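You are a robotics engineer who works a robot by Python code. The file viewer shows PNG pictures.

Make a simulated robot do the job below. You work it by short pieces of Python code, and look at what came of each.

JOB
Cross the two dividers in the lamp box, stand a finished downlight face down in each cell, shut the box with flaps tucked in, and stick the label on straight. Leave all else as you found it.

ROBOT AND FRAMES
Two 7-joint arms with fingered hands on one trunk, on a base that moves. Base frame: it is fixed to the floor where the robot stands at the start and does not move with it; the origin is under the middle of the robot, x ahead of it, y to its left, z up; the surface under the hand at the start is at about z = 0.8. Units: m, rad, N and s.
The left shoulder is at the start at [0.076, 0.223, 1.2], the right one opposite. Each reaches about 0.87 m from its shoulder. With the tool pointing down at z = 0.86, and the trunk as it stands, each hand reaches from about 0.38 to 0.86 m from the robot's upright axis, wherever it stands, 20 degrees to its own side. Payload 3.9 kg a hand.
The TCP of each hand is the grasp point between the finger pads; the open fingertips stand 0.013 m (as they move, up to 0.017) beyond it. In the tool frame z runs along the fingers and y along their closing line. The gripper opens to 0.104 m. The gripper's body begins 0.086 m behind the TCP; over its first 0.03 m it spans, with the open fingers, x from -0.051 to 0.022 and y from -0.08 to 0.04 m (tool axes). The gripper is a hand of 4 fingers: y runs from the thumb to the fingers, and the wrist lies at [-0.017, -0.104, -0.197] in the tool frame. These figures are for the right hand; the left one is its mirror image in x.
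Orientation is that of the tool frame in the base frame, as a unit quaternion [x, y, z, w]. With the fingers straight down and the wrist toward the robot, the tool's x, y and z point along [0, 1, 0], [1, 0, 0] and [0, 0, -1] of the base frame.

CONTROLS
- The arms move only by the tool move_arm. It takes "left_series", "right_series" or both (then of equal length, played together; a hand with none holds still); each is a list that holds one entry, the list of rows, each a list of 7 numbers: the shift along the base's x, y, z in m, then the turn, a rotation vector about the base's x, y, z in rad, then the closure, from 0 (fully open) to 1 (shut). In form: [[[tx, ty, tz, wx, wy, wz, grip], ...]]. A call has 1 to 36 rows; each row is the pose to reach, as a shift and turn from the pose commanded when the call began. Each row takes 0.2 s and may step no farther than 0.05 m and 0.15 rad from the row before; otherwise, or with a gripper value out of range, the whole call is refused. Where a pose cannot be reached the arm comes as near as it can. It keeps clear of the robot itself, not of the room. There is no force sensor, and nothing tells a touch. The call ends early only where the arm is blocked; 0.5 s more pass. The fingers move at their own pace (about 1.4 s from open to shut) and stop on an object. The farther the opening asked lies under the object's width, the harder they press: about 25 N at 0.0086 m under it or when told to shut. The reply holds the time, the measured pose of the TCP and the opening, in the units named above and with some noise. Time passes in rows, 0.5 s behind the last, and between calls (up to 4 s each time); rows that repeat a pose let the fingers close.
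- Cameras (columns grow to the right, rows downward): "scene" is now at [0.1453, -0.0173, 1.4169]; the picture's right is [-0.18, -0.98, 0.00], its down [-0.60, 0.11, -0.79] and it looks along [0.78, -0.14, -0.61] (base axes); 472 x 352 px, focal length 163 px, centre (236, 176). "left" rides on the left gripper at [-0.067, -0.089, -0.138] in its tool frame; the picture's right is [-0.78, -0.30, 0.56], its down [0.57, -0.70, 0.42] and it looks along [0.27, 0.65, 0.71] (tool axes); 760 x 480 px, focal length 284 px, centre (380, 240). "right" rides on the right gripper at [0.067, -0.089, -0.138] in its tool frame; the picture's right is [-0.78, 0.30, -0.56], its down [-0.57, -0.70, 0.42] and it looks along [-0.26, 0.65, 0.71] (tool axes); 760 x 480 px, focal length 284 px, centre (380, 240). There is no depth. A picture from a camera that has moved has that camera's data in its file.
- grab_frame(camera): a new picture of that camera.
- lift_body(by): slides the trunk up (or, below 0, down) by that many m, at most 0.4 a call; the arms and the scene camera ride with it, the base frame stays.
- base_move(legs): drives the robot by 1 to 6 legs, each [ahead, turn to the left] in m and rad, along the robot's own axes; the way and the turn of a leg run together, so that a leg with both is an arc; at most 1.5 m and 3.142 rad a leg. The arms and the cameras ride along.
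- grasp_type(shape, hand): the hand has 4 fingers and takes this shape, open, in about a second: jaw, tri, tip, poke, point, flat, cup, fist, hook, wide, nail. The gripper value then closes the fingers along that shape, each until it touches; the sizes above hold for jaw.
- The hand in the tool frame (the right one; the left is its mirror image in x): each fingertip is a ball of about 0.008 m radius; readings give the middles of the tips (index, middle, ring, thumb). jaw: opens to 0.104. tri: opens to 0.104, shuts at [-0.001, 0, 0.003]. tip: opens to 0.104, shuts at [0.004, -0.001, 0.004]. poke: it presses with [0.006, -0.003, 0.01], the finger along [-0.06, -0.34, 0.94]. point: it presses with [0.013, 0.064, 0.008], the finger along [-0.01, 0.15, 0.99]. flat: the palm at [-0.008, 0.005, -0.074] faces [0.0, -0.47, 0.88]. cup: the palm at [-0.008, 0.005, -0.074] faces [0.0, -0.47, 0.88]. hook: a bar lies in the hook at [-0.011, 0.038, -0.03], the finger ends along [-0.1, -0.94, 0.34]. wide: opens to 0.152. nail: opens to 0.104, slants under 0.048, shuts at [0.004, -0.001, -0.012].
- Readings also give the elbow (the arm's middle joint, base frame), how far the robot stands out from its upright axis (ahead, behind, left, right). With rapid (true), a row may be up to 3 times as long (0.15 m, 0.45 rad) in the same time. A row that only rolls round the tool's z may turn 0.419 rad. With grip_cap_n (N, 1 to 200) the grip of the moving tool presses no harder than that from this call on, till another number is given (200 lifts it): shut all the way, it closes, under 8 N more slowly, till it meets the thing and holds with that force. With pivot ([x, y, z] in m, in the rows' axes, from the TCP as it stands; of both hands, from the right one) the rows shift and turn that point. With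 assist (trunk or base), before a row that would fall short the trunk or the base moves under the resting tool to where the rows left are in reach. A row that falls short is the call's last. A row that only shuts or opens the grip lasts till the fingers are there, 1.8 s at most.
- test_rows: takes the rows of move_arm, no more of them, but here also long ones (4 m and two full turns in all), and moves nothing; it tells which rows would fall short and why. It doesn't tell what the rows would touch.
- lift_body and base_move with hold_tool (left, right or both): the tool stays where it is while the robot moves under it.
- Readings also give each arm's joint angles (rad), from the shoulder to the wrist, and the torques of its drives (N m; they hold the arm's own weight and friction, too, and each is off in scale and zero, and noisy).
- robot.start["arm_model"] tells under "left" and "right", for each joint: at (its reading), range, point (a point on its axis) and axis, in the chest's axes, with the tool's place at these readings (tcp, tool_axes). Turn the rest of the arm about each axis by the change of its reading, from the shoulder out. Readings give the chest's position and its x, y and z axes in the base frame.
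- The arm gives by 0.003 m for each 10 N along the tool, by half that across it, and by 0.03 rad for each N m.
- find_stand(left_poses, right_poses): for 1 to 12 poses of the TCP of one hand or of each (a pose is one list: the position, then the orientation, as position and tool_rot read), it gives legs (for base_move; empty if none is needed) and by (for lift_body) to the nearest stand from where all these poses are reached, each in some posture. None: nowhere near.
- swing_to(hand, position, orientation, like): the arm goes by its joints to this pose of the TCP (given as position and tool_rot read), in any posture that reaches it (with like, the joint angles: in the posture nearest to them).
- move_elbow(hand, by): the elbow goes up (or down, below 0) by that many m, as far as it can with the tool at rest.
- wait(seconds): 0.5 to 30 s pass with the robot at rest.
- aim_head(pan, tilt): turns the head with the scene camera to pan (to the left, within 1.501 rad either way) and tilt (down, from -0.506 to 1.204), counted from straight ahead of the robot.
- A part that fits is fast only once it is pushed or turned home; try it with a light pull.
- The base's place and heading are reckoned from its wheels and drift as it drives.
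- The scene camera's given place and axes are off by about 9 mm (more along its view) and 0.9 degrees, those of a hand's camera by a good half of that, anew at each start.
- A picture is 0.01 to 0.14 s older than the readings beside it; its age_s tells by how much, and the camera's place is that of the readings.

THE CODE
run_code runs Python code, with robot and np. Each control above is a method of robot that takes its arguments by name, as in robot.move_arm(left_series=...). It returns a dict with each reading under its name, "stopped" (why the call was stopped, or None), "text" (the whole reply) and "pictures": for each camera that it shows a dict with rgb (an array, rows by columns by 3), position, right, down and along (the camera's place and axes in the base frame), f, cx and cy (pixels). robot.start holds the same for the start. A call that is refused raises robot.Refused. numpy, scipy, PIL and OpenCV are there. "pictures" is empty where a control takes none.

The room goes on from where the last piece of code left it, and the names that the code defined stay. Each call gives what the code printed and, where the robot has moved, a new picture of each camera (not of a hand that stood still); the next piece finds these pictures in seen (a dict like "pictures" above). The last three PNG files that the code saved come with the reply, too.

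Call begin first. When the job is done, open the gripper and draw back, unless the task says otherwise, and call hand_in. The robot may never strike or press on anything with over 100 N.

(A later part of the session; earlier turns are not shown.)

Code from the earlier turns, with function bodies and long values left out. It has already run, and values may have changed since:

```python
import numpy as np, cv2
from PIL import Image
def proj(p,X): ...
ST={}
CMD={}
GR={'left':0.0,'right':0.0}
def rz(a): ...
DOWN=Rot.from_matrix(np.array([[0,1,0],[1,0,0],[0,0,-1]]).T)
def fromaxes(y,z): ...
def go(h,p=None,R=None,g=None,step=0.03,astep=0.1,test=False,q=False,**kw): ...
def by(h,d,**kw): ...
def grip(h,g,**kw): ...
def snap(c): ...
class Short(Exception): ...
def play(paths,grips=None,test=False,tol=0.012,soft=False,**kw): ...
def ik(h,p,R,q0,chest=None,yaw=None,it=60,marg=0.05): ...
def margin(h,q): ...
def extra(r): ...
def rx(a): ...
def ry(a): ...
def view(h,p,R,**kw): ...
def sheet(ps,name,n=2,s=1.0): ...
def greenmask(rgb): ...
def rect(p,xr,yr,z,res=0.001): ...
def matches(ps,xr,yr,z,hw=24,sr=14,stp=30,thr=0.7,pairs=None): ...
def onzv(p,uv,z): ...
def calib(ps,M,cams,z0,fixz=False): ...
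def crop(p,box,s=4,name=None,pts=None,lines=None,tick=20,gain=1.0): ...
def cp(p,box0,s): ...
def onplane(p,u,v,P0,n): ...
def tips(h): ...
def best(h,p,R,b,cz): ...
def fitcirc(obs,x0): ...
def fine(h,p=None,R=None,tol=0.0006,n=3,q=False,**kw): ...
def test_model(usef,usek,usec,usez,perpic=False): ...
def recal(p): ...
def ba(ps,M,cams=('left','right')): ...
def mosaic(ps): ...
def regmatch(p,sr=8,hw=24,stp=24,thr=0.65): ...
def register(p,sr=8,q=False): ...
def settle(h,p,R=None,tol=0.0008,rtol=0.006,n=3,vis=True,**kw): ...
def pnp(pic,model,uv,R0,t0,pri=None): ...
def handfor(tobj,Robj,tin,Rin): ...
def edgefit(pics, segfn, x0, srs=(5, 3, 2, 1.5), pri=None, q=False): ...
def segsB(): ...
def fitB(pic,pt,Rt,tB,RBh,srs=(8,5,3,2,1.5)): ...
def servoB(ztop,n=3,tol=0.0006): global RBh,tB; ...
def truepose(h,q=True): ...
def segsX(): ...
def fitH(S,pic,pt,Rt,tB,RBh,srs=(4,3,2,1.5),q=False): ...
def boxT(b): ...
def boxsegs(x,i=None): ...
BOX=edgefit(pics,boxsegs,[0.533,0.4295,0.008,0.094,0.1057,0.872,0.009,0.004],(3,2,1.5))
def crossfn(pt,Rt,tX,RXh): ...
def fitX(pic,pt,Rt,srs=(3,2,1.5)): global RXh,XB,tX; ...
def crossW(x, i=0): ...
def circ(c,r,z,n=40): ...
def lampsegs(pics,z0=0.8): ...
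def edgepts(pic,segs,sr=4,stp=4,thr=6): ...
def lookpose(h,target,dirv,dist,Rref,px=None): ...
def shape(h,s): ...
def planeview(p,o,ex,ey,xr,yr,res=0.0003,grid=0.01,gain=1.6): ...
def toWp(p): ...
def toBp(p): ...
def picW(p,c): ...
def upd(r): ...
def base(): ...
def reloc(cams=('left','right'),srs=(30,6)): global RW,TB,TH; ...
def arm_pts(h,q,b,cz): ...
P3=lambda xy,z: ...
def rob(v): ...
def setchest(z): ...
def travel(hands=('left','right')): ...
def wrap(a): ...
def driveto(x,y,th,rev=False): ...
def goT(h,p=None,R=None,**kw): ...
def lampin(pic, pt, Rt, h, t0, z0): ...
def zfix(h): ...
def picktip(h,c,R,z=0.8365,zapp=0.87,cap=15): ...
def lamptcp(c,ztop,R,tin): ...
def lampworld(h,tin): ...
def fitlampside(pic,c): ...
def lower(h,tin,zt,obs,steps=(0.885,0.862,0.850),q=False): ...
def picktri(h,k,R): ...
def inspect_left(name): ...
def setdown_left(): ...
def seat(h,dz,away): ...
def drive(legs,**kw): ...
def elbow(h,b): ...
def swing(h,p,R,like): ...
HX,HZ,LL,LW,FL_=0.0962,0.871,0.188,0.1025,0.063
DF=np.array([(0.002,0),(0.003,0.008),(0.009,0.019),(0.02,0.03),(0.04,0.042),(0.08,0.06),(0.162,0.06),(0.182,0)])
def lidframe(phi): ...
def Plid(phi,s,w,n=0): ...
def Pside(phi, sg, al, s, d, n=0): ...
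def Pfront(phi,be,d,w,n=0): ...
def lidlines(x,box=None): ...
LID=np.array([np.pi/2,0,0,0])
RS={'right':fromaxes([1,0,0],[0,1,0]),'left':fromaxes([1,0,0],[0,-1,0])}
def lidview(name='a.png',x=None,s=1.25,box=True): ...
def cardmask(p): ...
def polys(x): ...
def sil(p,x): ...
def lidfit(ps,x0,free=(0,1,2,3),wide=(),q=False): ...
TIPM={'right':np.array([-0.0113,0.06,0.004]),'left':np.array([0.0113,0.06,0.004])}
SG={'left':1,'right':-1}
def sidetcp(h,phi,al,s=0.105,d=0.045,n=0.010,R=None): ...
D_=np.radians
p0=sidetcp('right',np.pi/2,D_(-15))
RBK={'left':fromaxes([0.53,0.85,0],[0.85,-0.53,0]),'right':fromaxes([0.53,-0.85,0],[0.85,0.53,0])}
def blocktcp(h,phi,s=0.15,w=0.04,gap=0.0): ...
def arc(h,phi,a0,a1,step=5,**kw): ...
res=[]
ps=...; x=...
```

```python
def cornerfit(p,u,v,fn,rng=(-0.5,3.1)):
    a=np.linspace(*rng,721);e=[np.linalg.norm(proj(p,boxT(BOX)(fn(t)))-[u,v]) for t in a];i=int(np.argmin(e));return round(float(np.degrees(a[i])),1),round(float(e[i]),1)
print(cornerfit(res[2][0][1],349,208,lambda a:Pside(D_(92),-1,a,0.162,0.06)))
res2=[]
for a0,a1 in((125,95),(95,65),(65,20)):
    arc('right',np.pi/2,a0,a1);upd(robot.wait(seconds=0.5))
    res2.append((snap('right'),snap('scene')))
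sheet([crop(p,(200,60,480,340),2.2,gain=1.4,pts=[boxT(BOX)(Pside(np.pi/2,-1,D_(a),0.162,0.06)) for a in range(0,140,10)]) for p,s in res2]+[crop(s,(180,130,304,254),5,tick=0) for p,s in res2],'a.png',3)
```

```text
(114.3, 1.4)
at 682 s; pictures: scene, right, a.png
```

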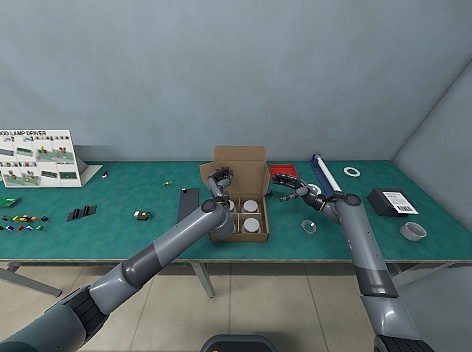

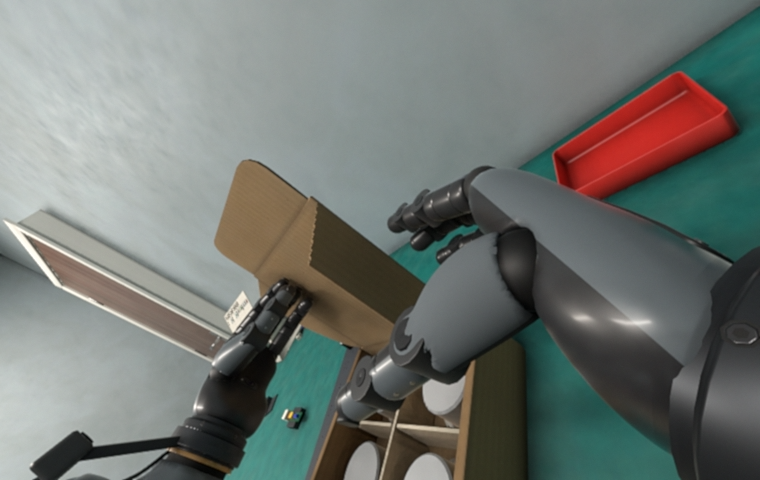

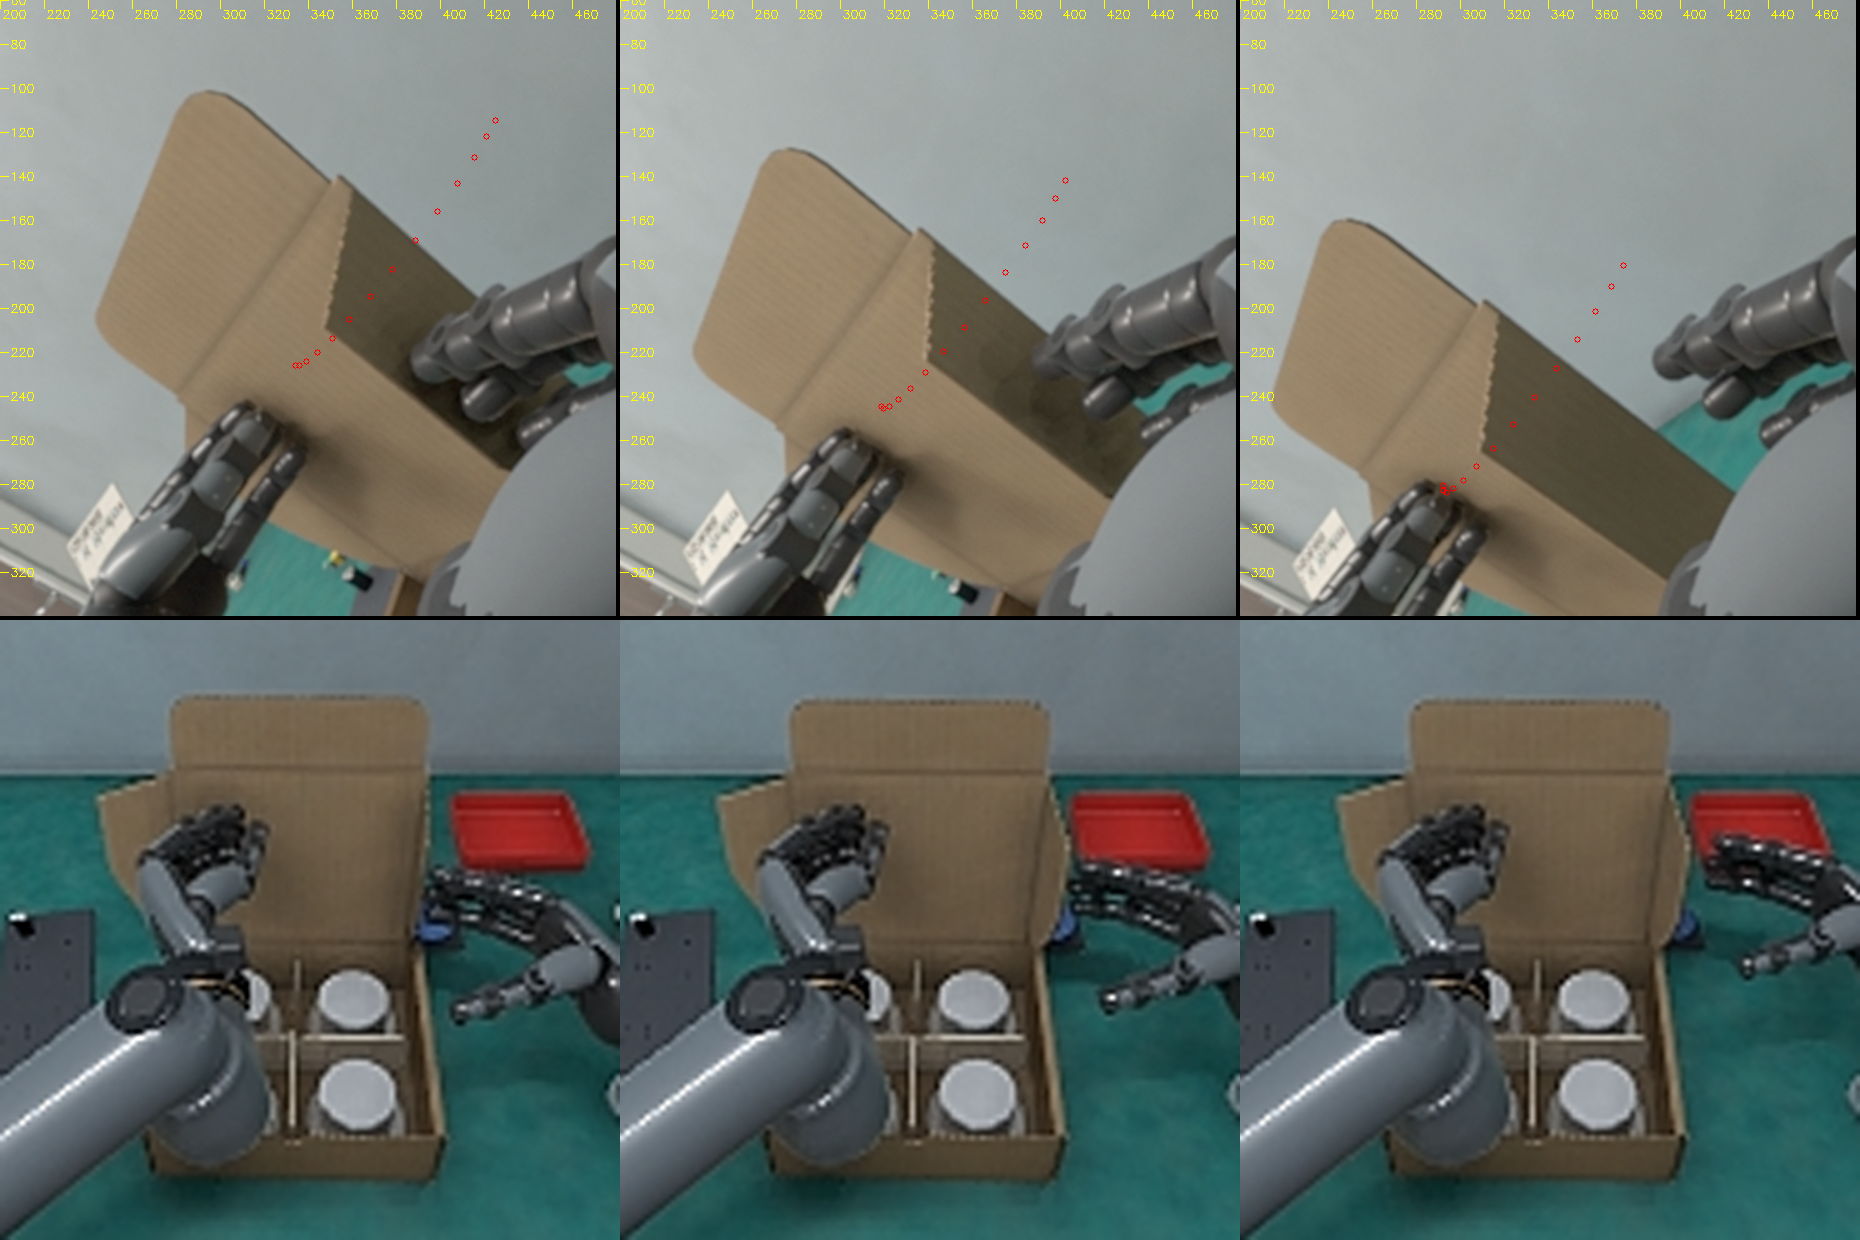

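```python
def pinchpose(h,phi,al,s=0.115,d=0.042,n=0.006):
    u=-d*np.cos(al)-n*np.sin(al);v=d*np.sin(al)-n*np.cos(al);Dl=v+0.0105
    g=float(np.clip(1-(Dl-0.0145)/0.104,0,1))
    P_=boxT(BOX)(Plid(phi,s,SG[h]*(LW-u+0.003),v-Dl/2))
    return P_,g
def pincharc(h,phi,a0,a1,step=5,cap=10):
    n=int(np.ceil(abs(a1-a0)/step));q=[pinchpose(h,phi,D_(a)) for a in np.linspace(a0,a1,n+1)[1:]]
    q+= [q[-1]]*2
    play({h:[(p,RS[h]) for p,g in q]},{h:[g for p,g in q]},grip_cap_n=cap)
    print(h,'w',ST[h+'_width'],ST[h+'_fingertips'])
def flapfit(ps,x0,hs,q=False):
    # edge fit of lid angle and side flap angles; ps may hold several pictures
    def fn(x,i):
        sh=x[4+3*i:7+3*i];Tb=boxT(BOX);S=[]
        for h in hs[i]:
            al=x[1] if h=='left' else x[2];sg=SG[h]
            pts=[Pside(x[0],sg,al,*q_,0.0015) for q_ in[(0.10,0.06),(0.162,0.06),(0.182,0)]]
            S+=[[pts[0],pts[1]],[pts[1],pts[2]],[Plid(x[0],0.10,sg*(LW+0.001),-0.0025),Plid(x[0],0.18,sg*(LW+0.001),-0.0025)]]
        return Tb(np.array(S))+sh
    x=edgefit(ps,fn,np.r_[x0[:4],np.zeros(3*len(ps))],(6,4,2.5),pri=[0.1,0.3,0.3,0.3]+[0.001]*(3*len(ps)),q=q)
    print('deg',np.round(np.degrees(x[:4]),1),np.round(x[4:]*1000,1));return x,fn
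P0,g0=pinchpose('right',np.pi/2,D_(90));print(P0,g0)
goT('right',[CMD['right'][0][0],0.265,P0[2]]);goT('right',[P0[0]+0.003,0.265,P0[2]],g=g0-0.03);grip('right',g0-0.03)
goT('right',[P0[0]+0.002,0.295,P0[2]],step=0.01)
goT('right',P0,step=0.005,g=g0)
pincharc('right',np.pi/2,90,140)
pa=snap('right');sa=snap('scene')
pincharc('right',np.pi/2,140,90,step=8)
goT('right',[P0[0]+0.002,0.27,P0[2]],step=0.01)
VR=(np.array([0.52,0.29,0.985]),RS['right'])
goT('right',[0.54,0.27,0.985],g=0.3);goT('right',*VR);upd(robot.wait(seconds=0.5));pb=snap('right');sb=snap('scene')
mk=lambda sg,phi=np.pi/2:[boxT(BOX)(Pside(phi,sg,D_(a),0.162,0.06,0.0015)) for a in range(60,170,10)]
sheet([crop(pa,(200,20,520,340),2.2,gain=1.4,pts=mk(-1)),crop(pb,(200,60,520,380),2.2,gain=1.4,pts=mk(-1)),crop(sa,(180,130,304,254),5,tick=0),crop(sb,(180,130,304,254),5,tick=0)],'a.png',2)
```

```text
[0.6139 0.3189 0.986 ] 0.6346153846153846
right pos [0.6157 0.2651 0.9865] err mm [-1.2  0.1  0.5] roterr [-0.002 -0.     0.   ] w 0.0409 t 683.9
right w 0.03 [[0.0096, 0.0209, 0.0037], [-0.011, 0.0227, 0.0032], [-0.0309, 0.0209, -0.0001], [0.0006, -0.0184, 0.002]]
right w 0.0379 [[0.0094, 0.0265, 0.0045], [-0.0111, 0.0267, 0.0037], [-0.0315, 0.0265, 0.0006], [0.0002, -0.0265, 0.0032]]
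at 695 s; pictures: scene, right, a.png
```

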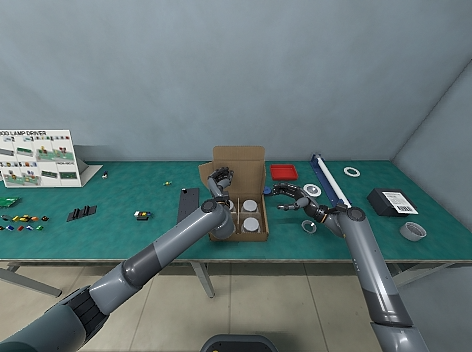

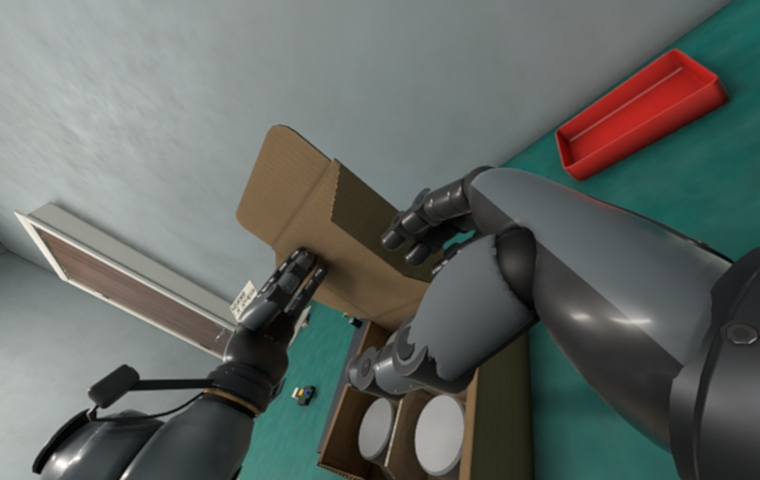

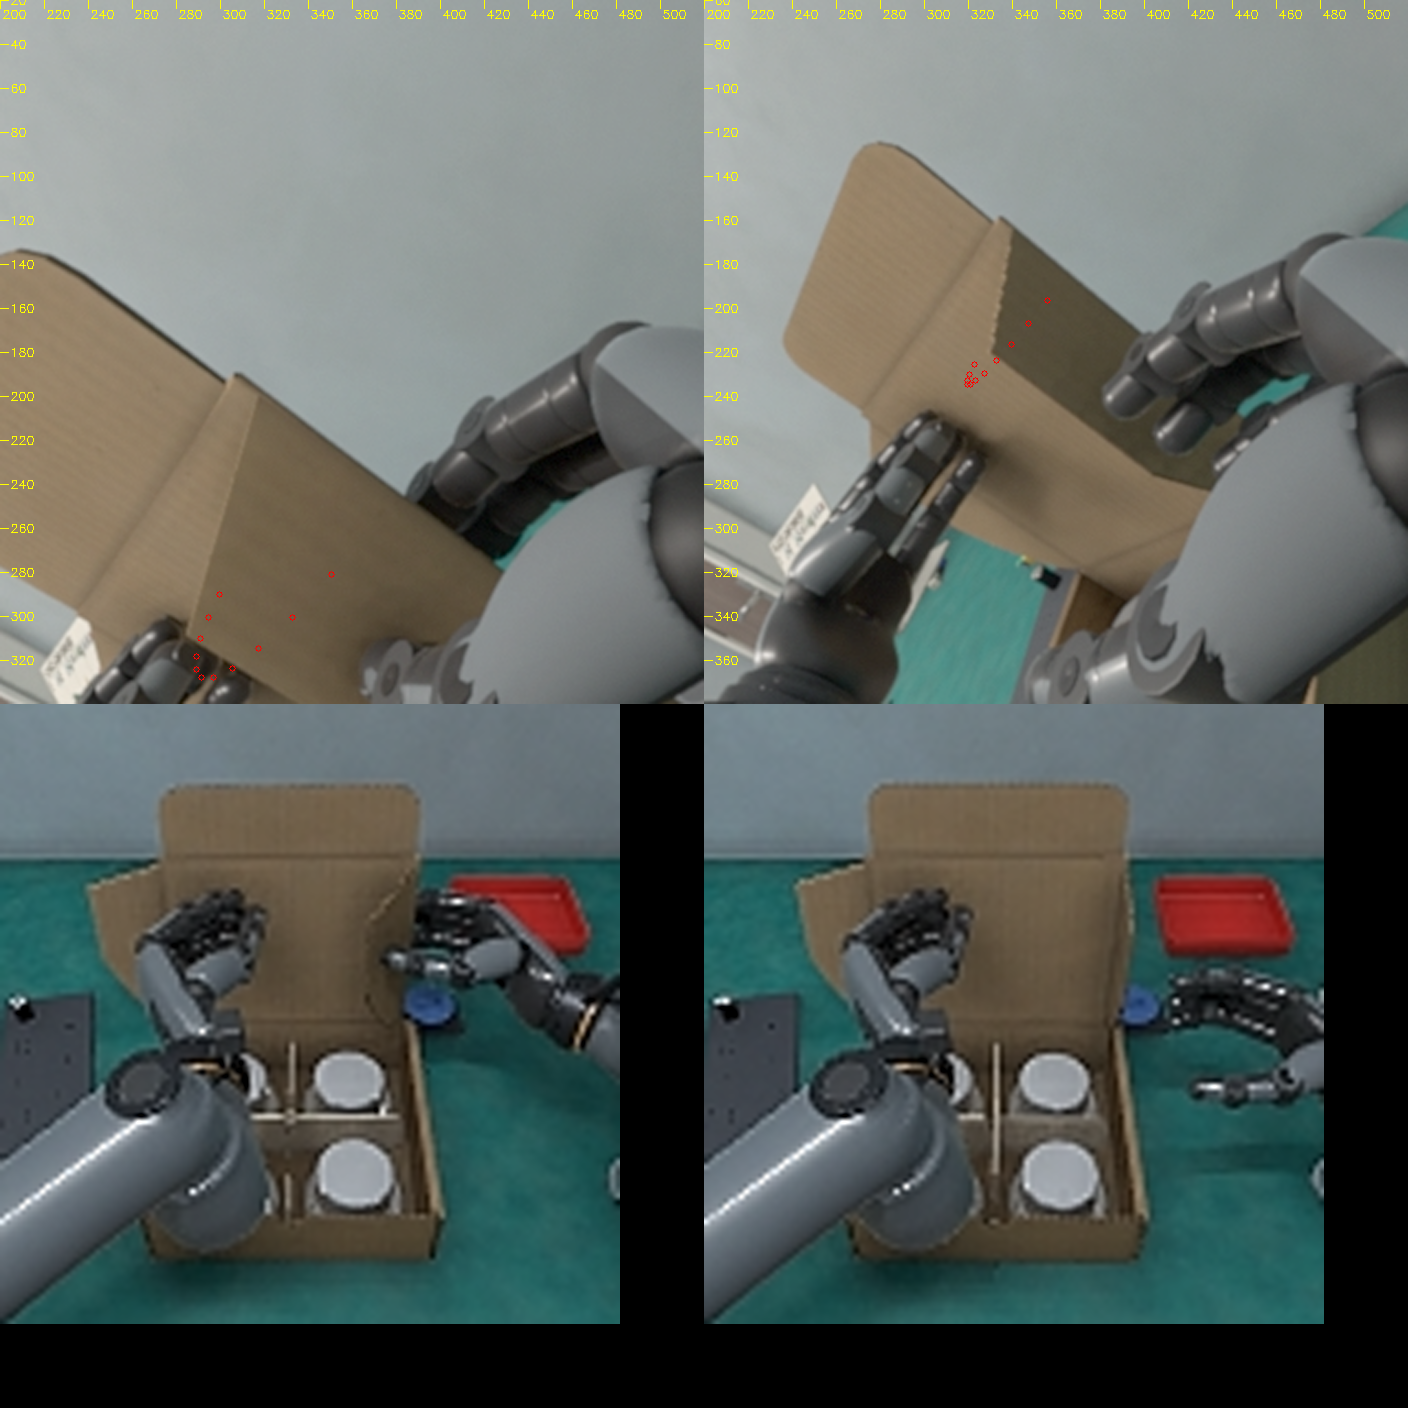

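```python
goT('left',blocktcp('left',np.pi/2,gap=0.06),step=0.015)
goT('left',[0.52,0.62,1.03],RS['left'],astep=0.08)
VIEW={'left':(np.array([0.47,0.60,1.03]),rz(-0.25)*ry(-0.15)*DOWN),'right':(np.array([0.47,0.26,1.03]),rz(0.25)*ry(-0.15)*DOWN)}
def views(hs=('left','right')):
    for h in hs: goT(h,*VIEW[h],g=0.9,astep=0.08)
    upd(robot.wait(seconds=0.5))
    return [register(snap(h),q=True) for h in hs]
def boxedges(x,p):
    S=list(boxsegs(x)[:4]);Tb=boxT(x);c=rz(-x[2]).apply(p['position']-[x[0],x[1],0])
    if c[0]<-0.1: S.append(Tb(np.array([[-0.098,-0.11,0.8],[-0.098,0.11,0.8]])))
    for sg in(1,-1):
        if sg*c[1]>0.125: S.append(Tb(np.array([[-0.095,sg*0.1147,0.8],[0.095,sg*0.1147,0.8]])))
    S.append(Tb(np.array([[-0.096,-0.1,0.871],[-0.096,0.1,0.871]])))
    return np.array(S)
def fitbox(ps,srs=(8,5,3,2)):
    global BOX
    x=edgefit(ps,lambda x,i:boxedges(np.r_[x,BOX[3:]],ps[i]),BOX[:3],srs)
    BOX=np.r_[x,BOX[3:]];print('BOX',x)
BOX0=BOX.copy()
ps=views();x=lidfit(ps,[np.pi/2,0,np.pi/2,0],free=(0,4,5,6));BOX[:3]+=x[4:]
fitbox(ps,(4,3,2))
sheet([crop(p,(0,0,760,480),1.25,lines=lidlines(x)+list(boxedges(BOX,p)),gain=1.3,tick=50) for p in ps],'a.png')
```

```text
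lid deg [92.5  0.  90.   0. ] box [ 2.3  5.2 -7.5] cost 36016
edgefit n 651 med 0.27 inl 0.88
BOX [ 0.5343  0.4344 -0.0053]
at 709 s; pictures: scene, right, left, a.png
```

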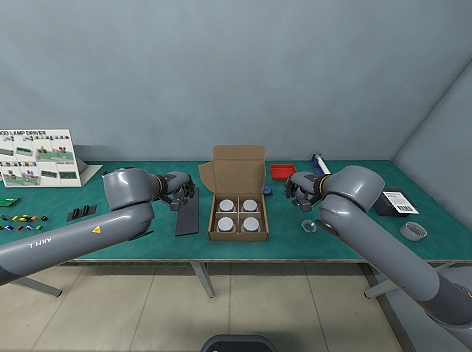

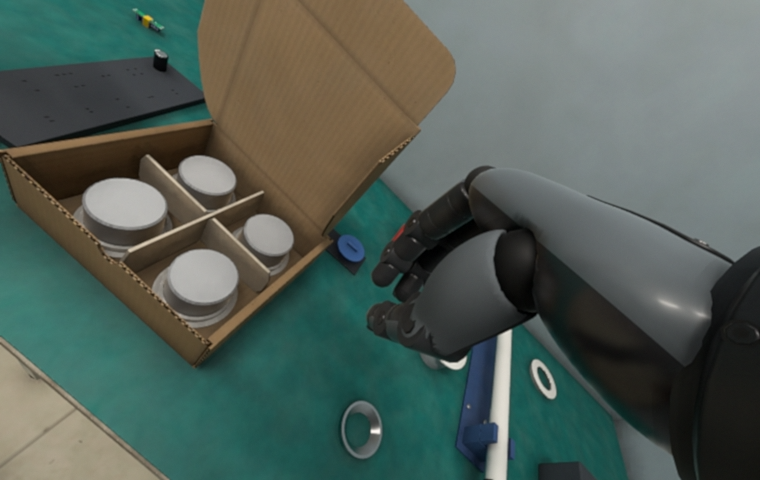

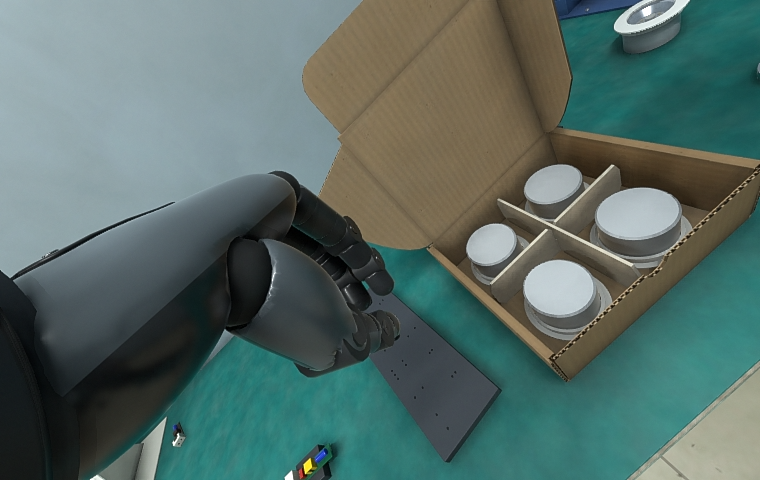

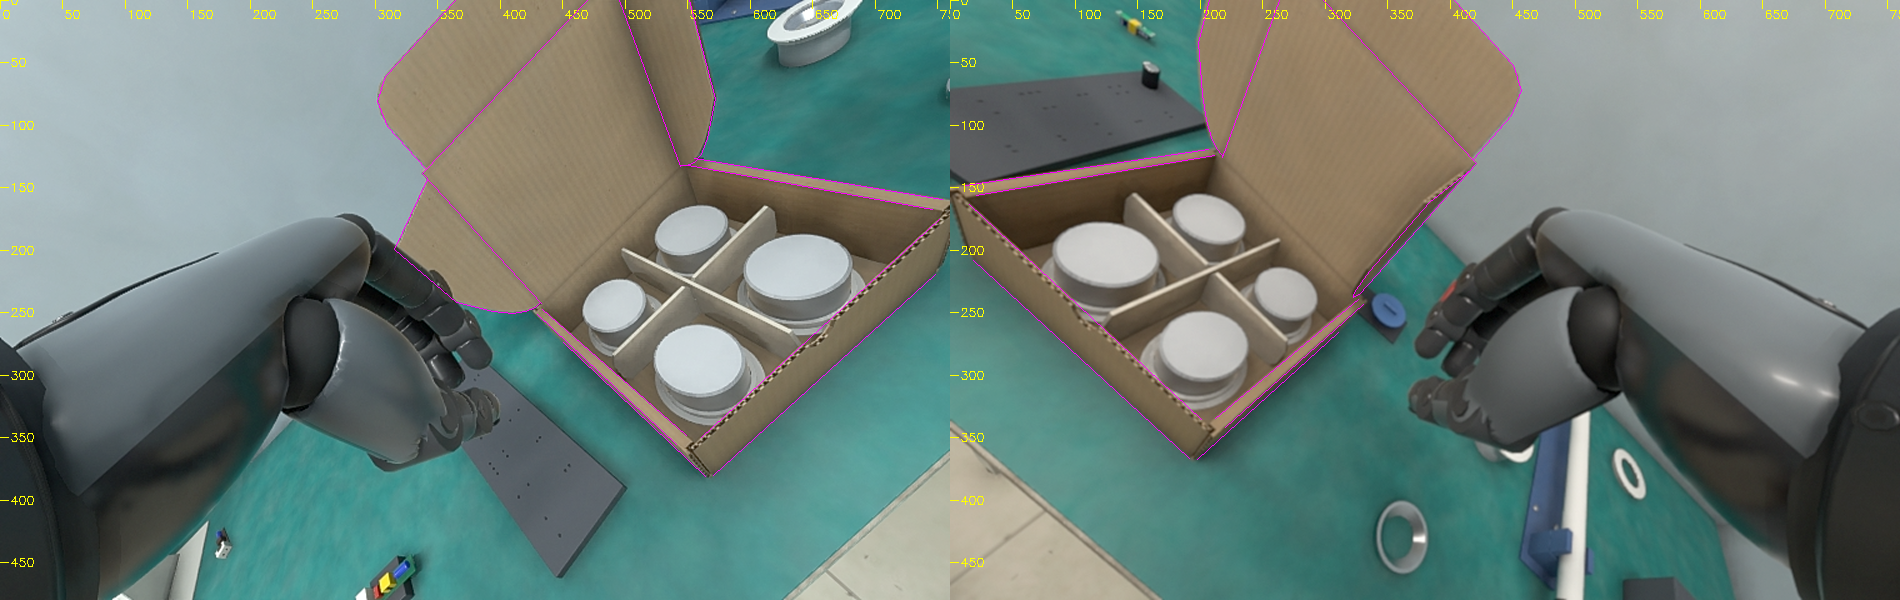

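```python
PHI=x[0]
def sidezoom(p,sg,phi,s=6):
    mk=[boxT(BOX)(Pside(phi,sg,D_(a),q_,0.06,0.0015)) for a in(80,90,100) for q_ in(0.162,0.08)]+[boxT(BOX)(Pside(phi,sg,np.pi/2,0.182,0,0.0015))]
    uv=proj(p,np.array(mk+[boxT(BOX)(Plid(phi,0,sg*LW))]));lo=np.maximum(uv.min(0)-22,0).astype(int);hi=(uv.max(0)+22).astype(int)
    return crop(p,(lo[0],lo[1],hi[0],hi[1]),s,pts=mk,gain=1.4,tick=20)
Image.fromarray(sidezoom(ps[1],-1,PHI)).save('a.png')
```

```text
at 709 s; pictures: a.png
```

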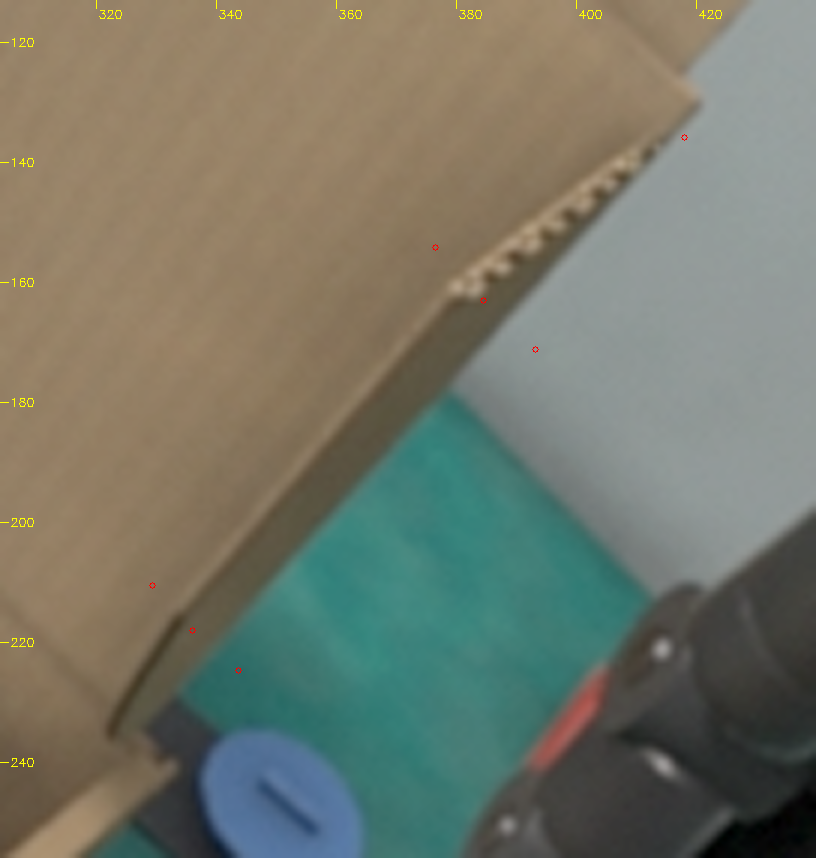

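```python
goT('right',[0.52,0.36,1.02],RBK['right'],g=0.95,astep=0.08)
goT('right',blocktcp('right',np.pi/2,w=0.0,gap=0.03),step=0.02)
goT('right',blocktcp('right',np.pi/2,w=0.0,gap=0.002),step=0.007)
goT('left',[0.55,0.66,1.0],RS['left'],g=0.0,astep=0.08)
p0=sidetcp('left',np.pi/2,D_(-20))
goT('left',[p0[0],0.645,p0[2]]);goT('left',p0,step=0.015)
arc('left',np.pi/2,-20,60);pa=snap('left')
arc('left',np.pi/2,60,125);pb=snap('left')
arc('left',np.pi/2,125,40,step=7);upd(robot.wait(seconds=0.5));pc=snap('left')
sheet([crop(p,(260,40,620,400),1.7,gain=1.3,pts=mk(1)) for p in(pa,pb,pc)],'a.png',3)
```

```text
MSG: right hand out of reach, approached as far as the arm can: row 24 (row 24: joint 7 at its end (1 is at the shoulder); short by 0.003 m and 0.052 rad)
right hand would fall short: row 3, 4 (row 3: joint 7 at its end (1 is at the shoulder); short by 0.007 m and 0.0 rad; another posture of the arm reaches the last pose; with assist the robot looks for a place from which the rows are in reach)
Traceback (most recent call last):
  File "code95", line 4, in <module>
    goT('right',blocktcp('right',np.pi/2,w=0.0,gap=0.002),step=0.007)
    ~~~^^^^^^^^^^^^^^^^^^^^^^^^^^^^^^^^^^^^^^^^^^^^^^^^^^^^^^^^^^^^^^
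  File "code58", line 6, in goT
    print(t); raise Short()
              ^^^^^^^^^^^^^
Short
at 717 s; pictures: scene, right
```

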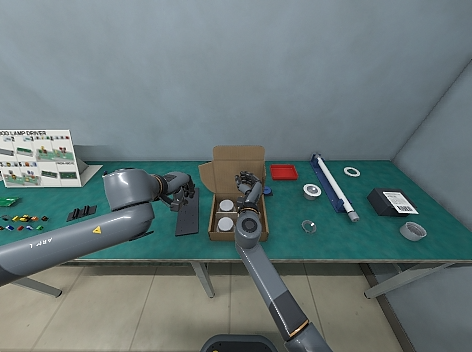

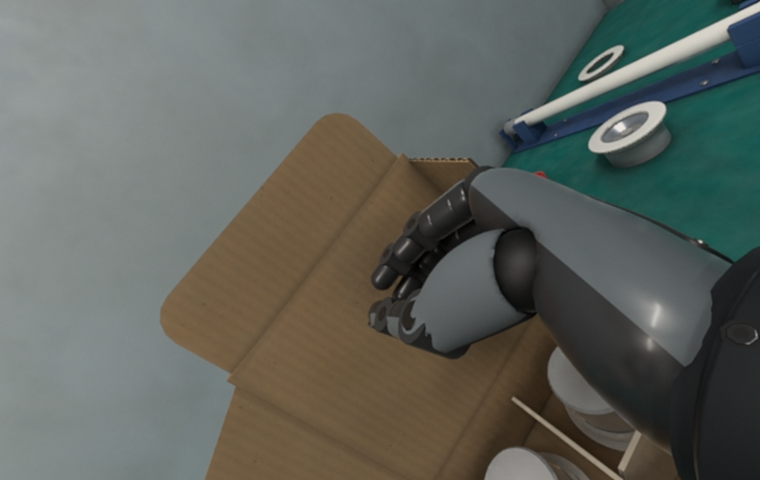

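```python
print(ST['right_joint angles'],ST['right_elbow'])
RBK['right']=ry(-1.1)*DOWN
goT('right',[0.54,0.38,1.02])
goT('right',[0.55,0.41,1.02],RBK['right'],astep=0.08);print(ST['right_joint angles'],ST['right_elbow'])
goT('right',blocktcp('right',np.pi/2,w=0.01,gap=0.03),step=0.02)
goT('right',blocktcp('right',np.pi/2,w=0.01,gap=0.002),step=0.007)
goT('left',[0.55,0.66,1.0],RS['left'],g=0.0,astep=0.08);print(ST['left_joint angles'],ST['left_elbow'])
p0=sidetcp('left',np.pi/2,D_(-20))
goT('left',[p0[0],0.645,p0[2]]);goT('left',p0,step=0.015)
arc('left',np.pi/2,-20,60);pa=snap('left')
arc('left',np.pi/2,60,125);pb=snap('left')
arc('left',np.pi/2,125,40,step=7);upd(robot.wait(seconds=0.5));pc=snap('left')
sheet([crop(p,(260,40,620,400),1.7,gain=1.3,pts=mk(1)) for p in(pa,pb,pc)],'a.png',3)
```

```text
[0.0, -0.094, -0.501, 1.564, -1.566, -0.569, 3.005] [0.0669 0.2491 0.964 ]
[0.084, 0.26, -0.745, 1.749, -1.487, -0.801, 1.604] [0.0885 0.1523 0.969 ]
[0.119, 0.82, -0.094, 1.538, 2.381, -0.852, 0.028] [0.1013 0.8597 1.0567]
at 742 s; pictures: scene, right, left, a.png
```

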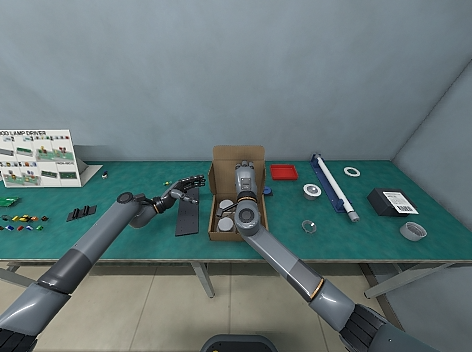

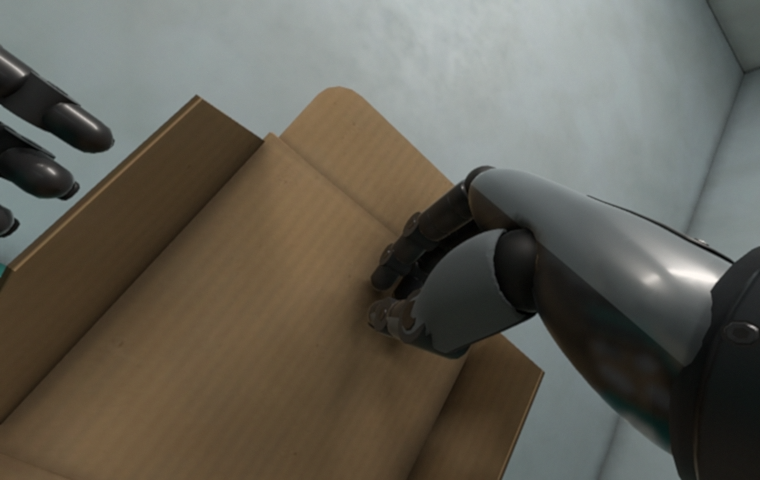

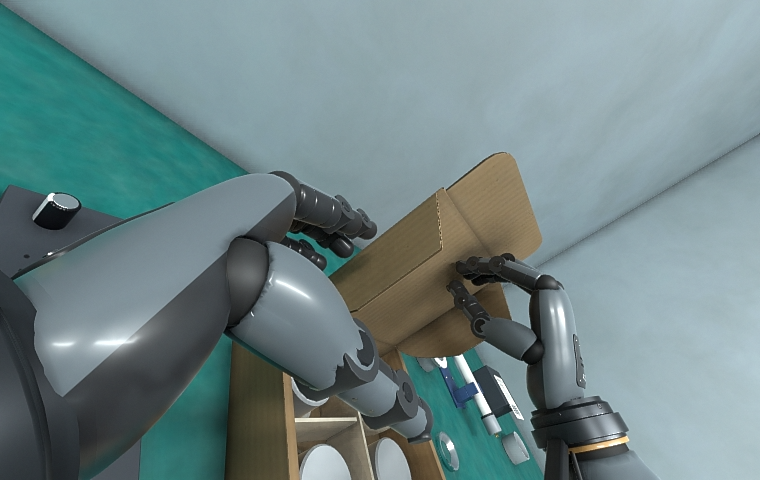

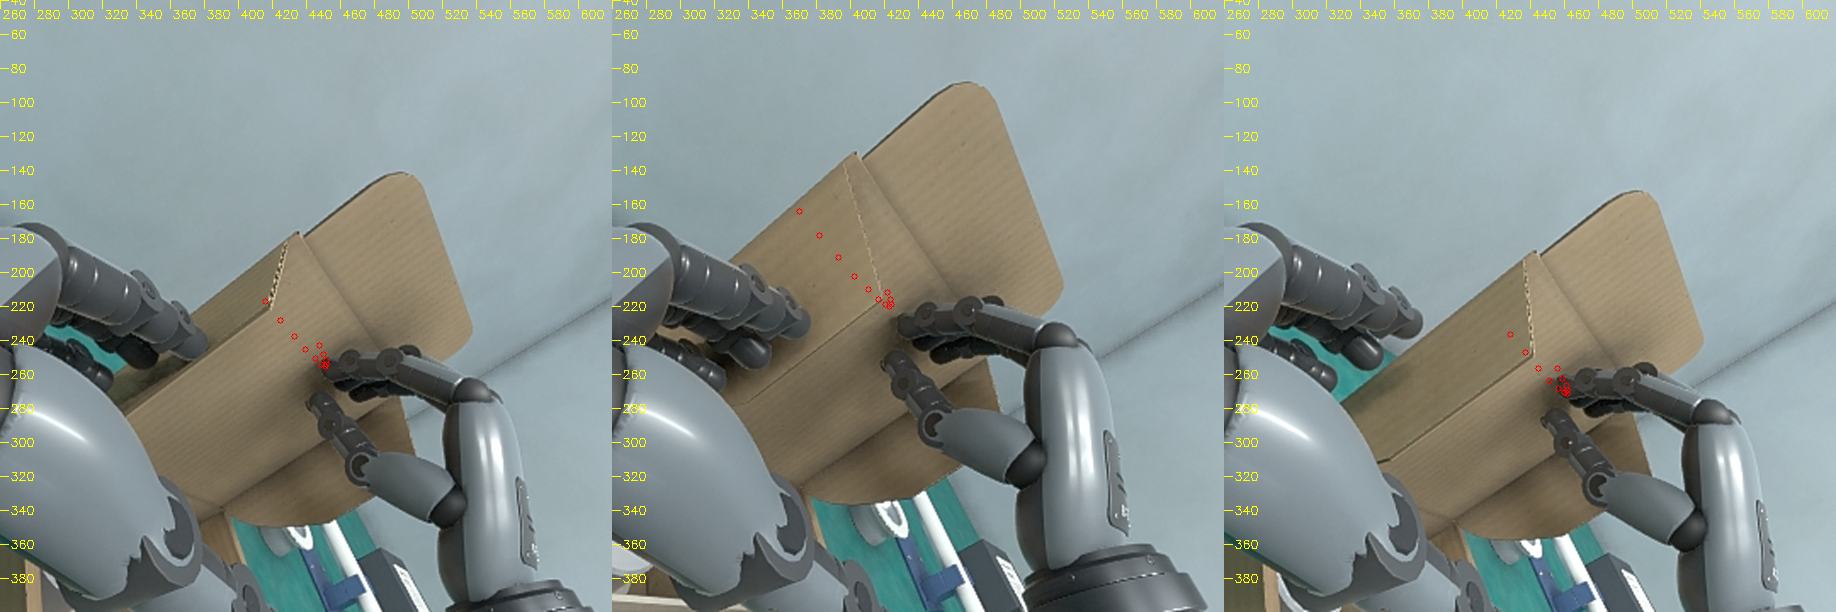

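```python
import inspect
print(BOX)
print(CMD)
print(GR)
P0,g0=pinchpose('left',np.pi/2,D_(90)); print(P0,g0)
print(pinchpose('right',np.pi/2,D_(90)))
```

```text
[ 0.5343  0.4344 -0.0053  0.0945  0.106   0.8712  0.0087  0.0017]
{'left': (array([0.55  , 0.5814, 0.9873]), Rotation.from_matrix(array([[ 0.,  1.,  0.],
                            [ 0.,  0., -1.],
                            [-1.,  0.,  0.]]))), 'right': (array([0.6169, 0.424 , 1.0228]), Rotation.from_matrix(array([[ 0.    ,  0.4536,  0.8912],
                            [ 1.    , -0.    , -0.    ],
                            [ 0.    ,  0.8912, -0.4536]])))}
{'left': 0.0, 'right': 0.95}
[0.6154 0.5455 0.986 ] 0.6346153846153846
(array([0.6142, 0.3225, 0.986 ]), 0.6346153846153846)
at 742 s; pictures: none, as the robot has not moved
```

```python
P0,g0=pinchpose('left',np.pi/2,D_(90))
goT('left',np.array([0.55,0.61,P0[2]]),RS['left'],step=0.01,g=0.0)
goT('left',np.array([P0[0]+0.003,0.61,P0[2]]),RS['left'],step=0.012,g=g0-0.03)
goT('left',np.array([P0[0]+0.003,0.585,P0[2]]),RS['left'],step=0.008,g=g0-0.03)
print(ST['left_width'],ST['left_fingertips'])
print(boxT(BOX)(Pside(np.pi/2,1,D_(74),0.115,0.06,0)),boxT(BOX)(Plid(np.pi/2,0.115,LW)))
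```

```text
0.0401 [[-0.0092, 0.0271, 0.0038], [0.0106, 0.0284, 0.0045], [0.0323, 0.0291, -0.0002], [-0.0003, -0.0284, 0.0039]]
[0.5735 0.5532 0.986 ] [0.6311 0.5364 0.986 ]
at 747 s; pictures: scene, left
```

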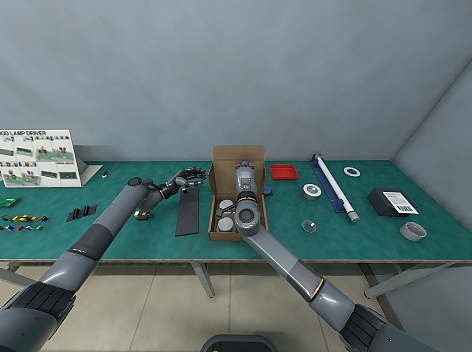

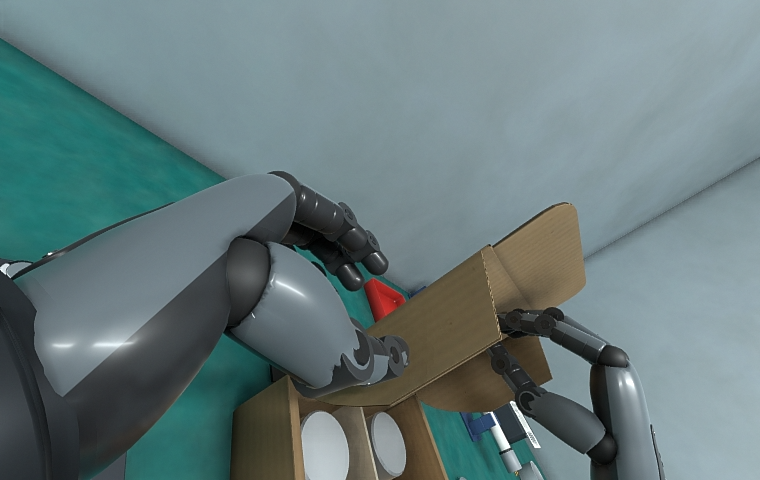

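```python
goT('left',np.array([P0[0]+0.003,0.57,P0[2]]),RS['left'],step=0.005,g=g0-0.03)
goT('left',P0,RS['left'],step=0.004,g=g0)
print(ST['left_width'],ST['left_position'],P0)
```

```text
0.0381 [0.6168 0.5446 0.9856] [0.6154 0.5455 0.986 ]
at 750 s; pictures: scene, left
```

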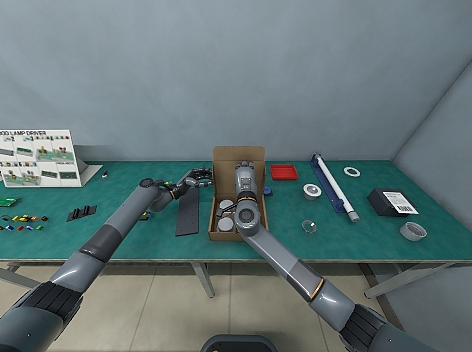

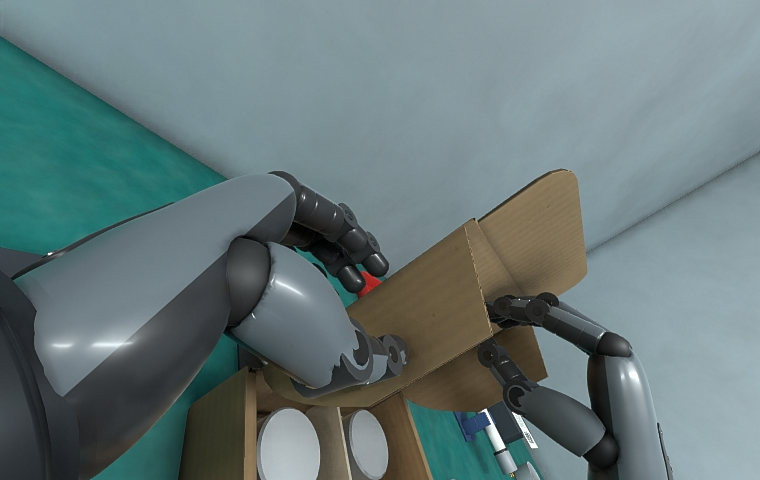

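```python
pincharc('left',np.pi/2,90,140)
```

```text
left w 0.027 [[-0.009, 0.0222, 0.0039], [0.0104, 0.0223, 0.0042], [0.0303, 0.0225, 0.0008], [-0.0011, -0.02, 0.0018]]
at 752 s; pictures: scene, left
```

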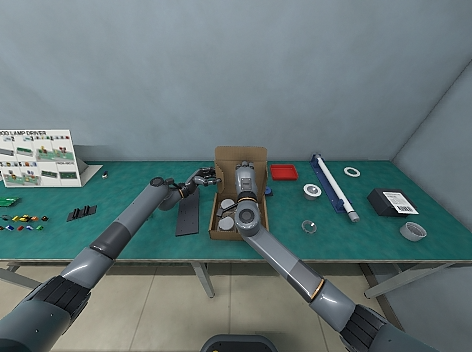

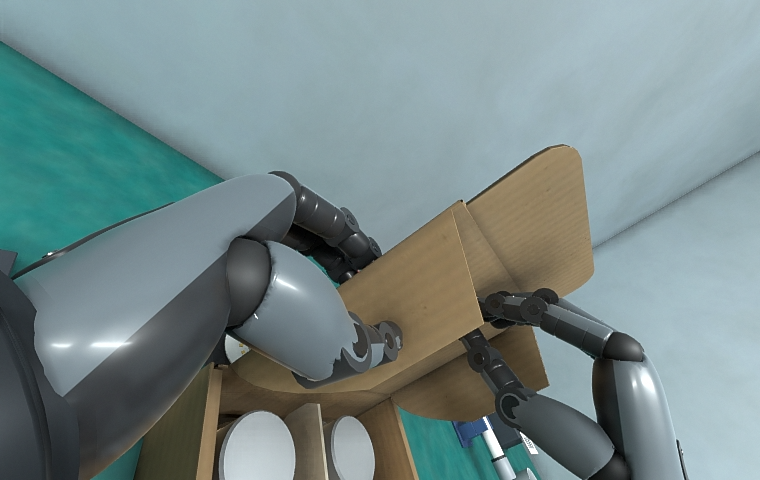

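```python
pincharc('left',np.pi/2,140,90,step=8)
goT('left',np.array([P0[0]+0.003,0.60,P0[2]]),RS['left'],step=0.006,g=g0-0.03)
goT('left',np.array([0.56,0.63,1.02]),RS['left'],step=0.015)
by('right',[-0.03,0,0.01])
by('right',[-0.06,0,0.03])
ps=views()
fitbox(ps);print(BOX)
```

```text
left w 0.0371 [[-0.0089, 0.0271, 0.0042], [0.0114, 0.0275, 0.0037], [0.0323, 0.0272, -0.0004], [-0.0004, -0.0274, 0.003]]
right pos [0.5858 0.4189 1.0307] err mm [-1.1 -5.  -2.1] roterr [-0.037  0.021 -0.018] w 0.0057 t 761.2
right pos [0.526  0.4197 1.0618] err mm [-0.9 -4.3 -1. ] roterr [-0.036  0.019 -0.021] w 0.0057 t 762.2
Traceback (most recent call last):
  File "code101", line 7, in <module>
    fitbox(ps);print(BOX)
    ~~~~~~^^^^
  File "code93", line 18, in fitbox
    x=edgefit(ps,lambda x,i:boxedges(np.r_[x,BOX[3:]],ps[i]),BOX[:3],srs)
  File "code33", line 33, in edgefit
    s=least_squares(res,x,loss='cauchy',f_scale=0.5,x_scale=0.01);x=s.x
  File "code33", line 30, in res
    k=E[i][:,0].astype(int);v=E[i][:,1:]-a[k];o.append(v[:,0]*d[k,1]-v[:,1]*d[k,0])
                                         ~^^^
IndexError: index 6 is out of bounds for axis 0 with size 6
at 770 s; pictures: scene, right, left
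```

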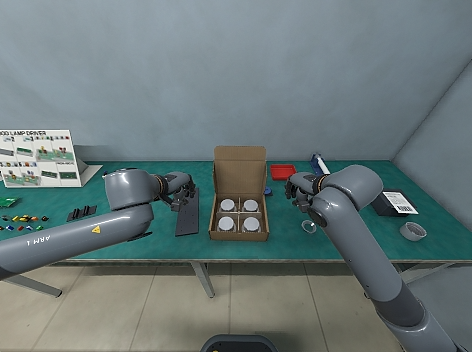

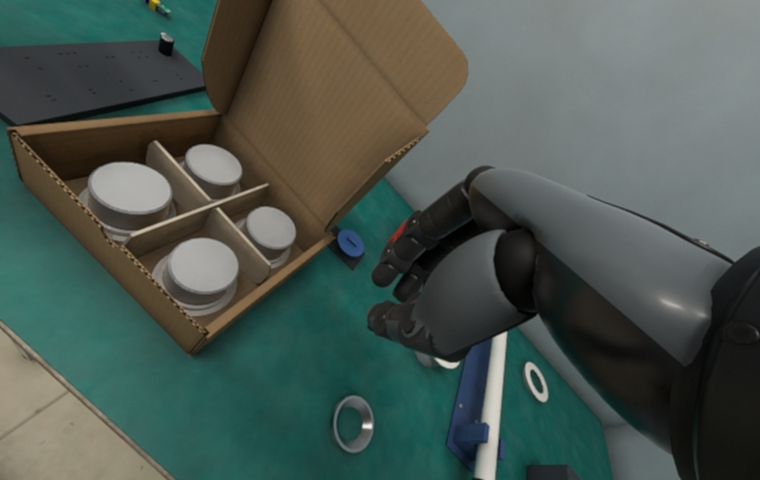

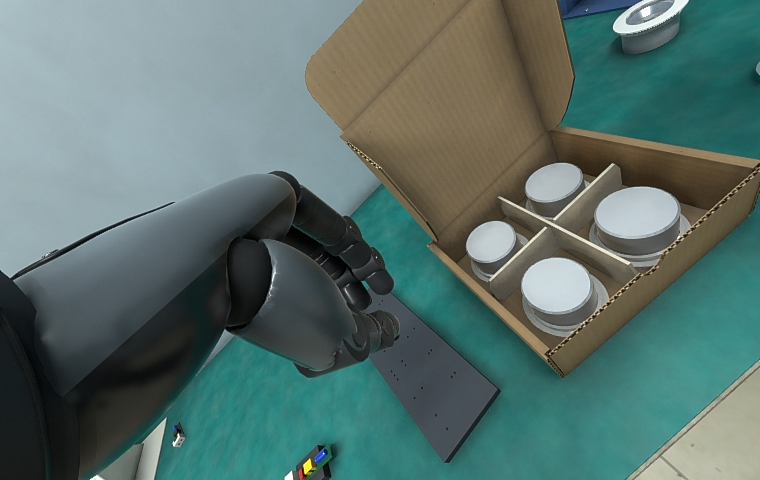

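```python
def boxedges(x,p):
    S=list(boxsegs(x)[:4]);Tb=boxT(x);c=rz(-BOX[2]).apply(p['position']-[BOX[0],BOX[1],0])
    if c[0]<-0.1: S.append(Tb(np.array([[-0.098,-0.11,0.8],[-0.098,0.11,0.8]])))
    for sg in(1,-1):
        if sg*c[1]>0.125: S.append(Tb(np.array([[-0.095,sg*0.1147,0.8],[0.095,sg*0.1147,0.8]])))
    S.append(Tb(np.array([[-0.096,-0.1,0.871],[-0.096,0.1,0.871]])))
    return np.array(S)
fitbox(ps)
x=lidfit(ps,[np.pi/2,np.pi/2,np.pi/2,0.0])
phi=x[0]
a=sidezoom(ps[0],1,phi);b=sidezoom(ps[1],-1,phi)
sheet([a,b],'a.png')
sheet([crop(p,(0,0,760,480),1.25,lines=lidlines(x)+list(boxedges(BOX,p)),tick=0) for p in ps],'b.png')
print([p['position'] for p in ps])
```

```text
edgefit n 649 med 0.26 inl 0.83
BOX [ 0.5364  0.4316 -0.0224]
lid deg [ 88.2 100.8 100.   -9.3] box [0. 0. 0.] cost 37785
[array([0.3516, 0.5608, 1.1499]), array([0.3457, 0.3021, 1.1473])]
at 770 s; pictures: a.png, b.png
```

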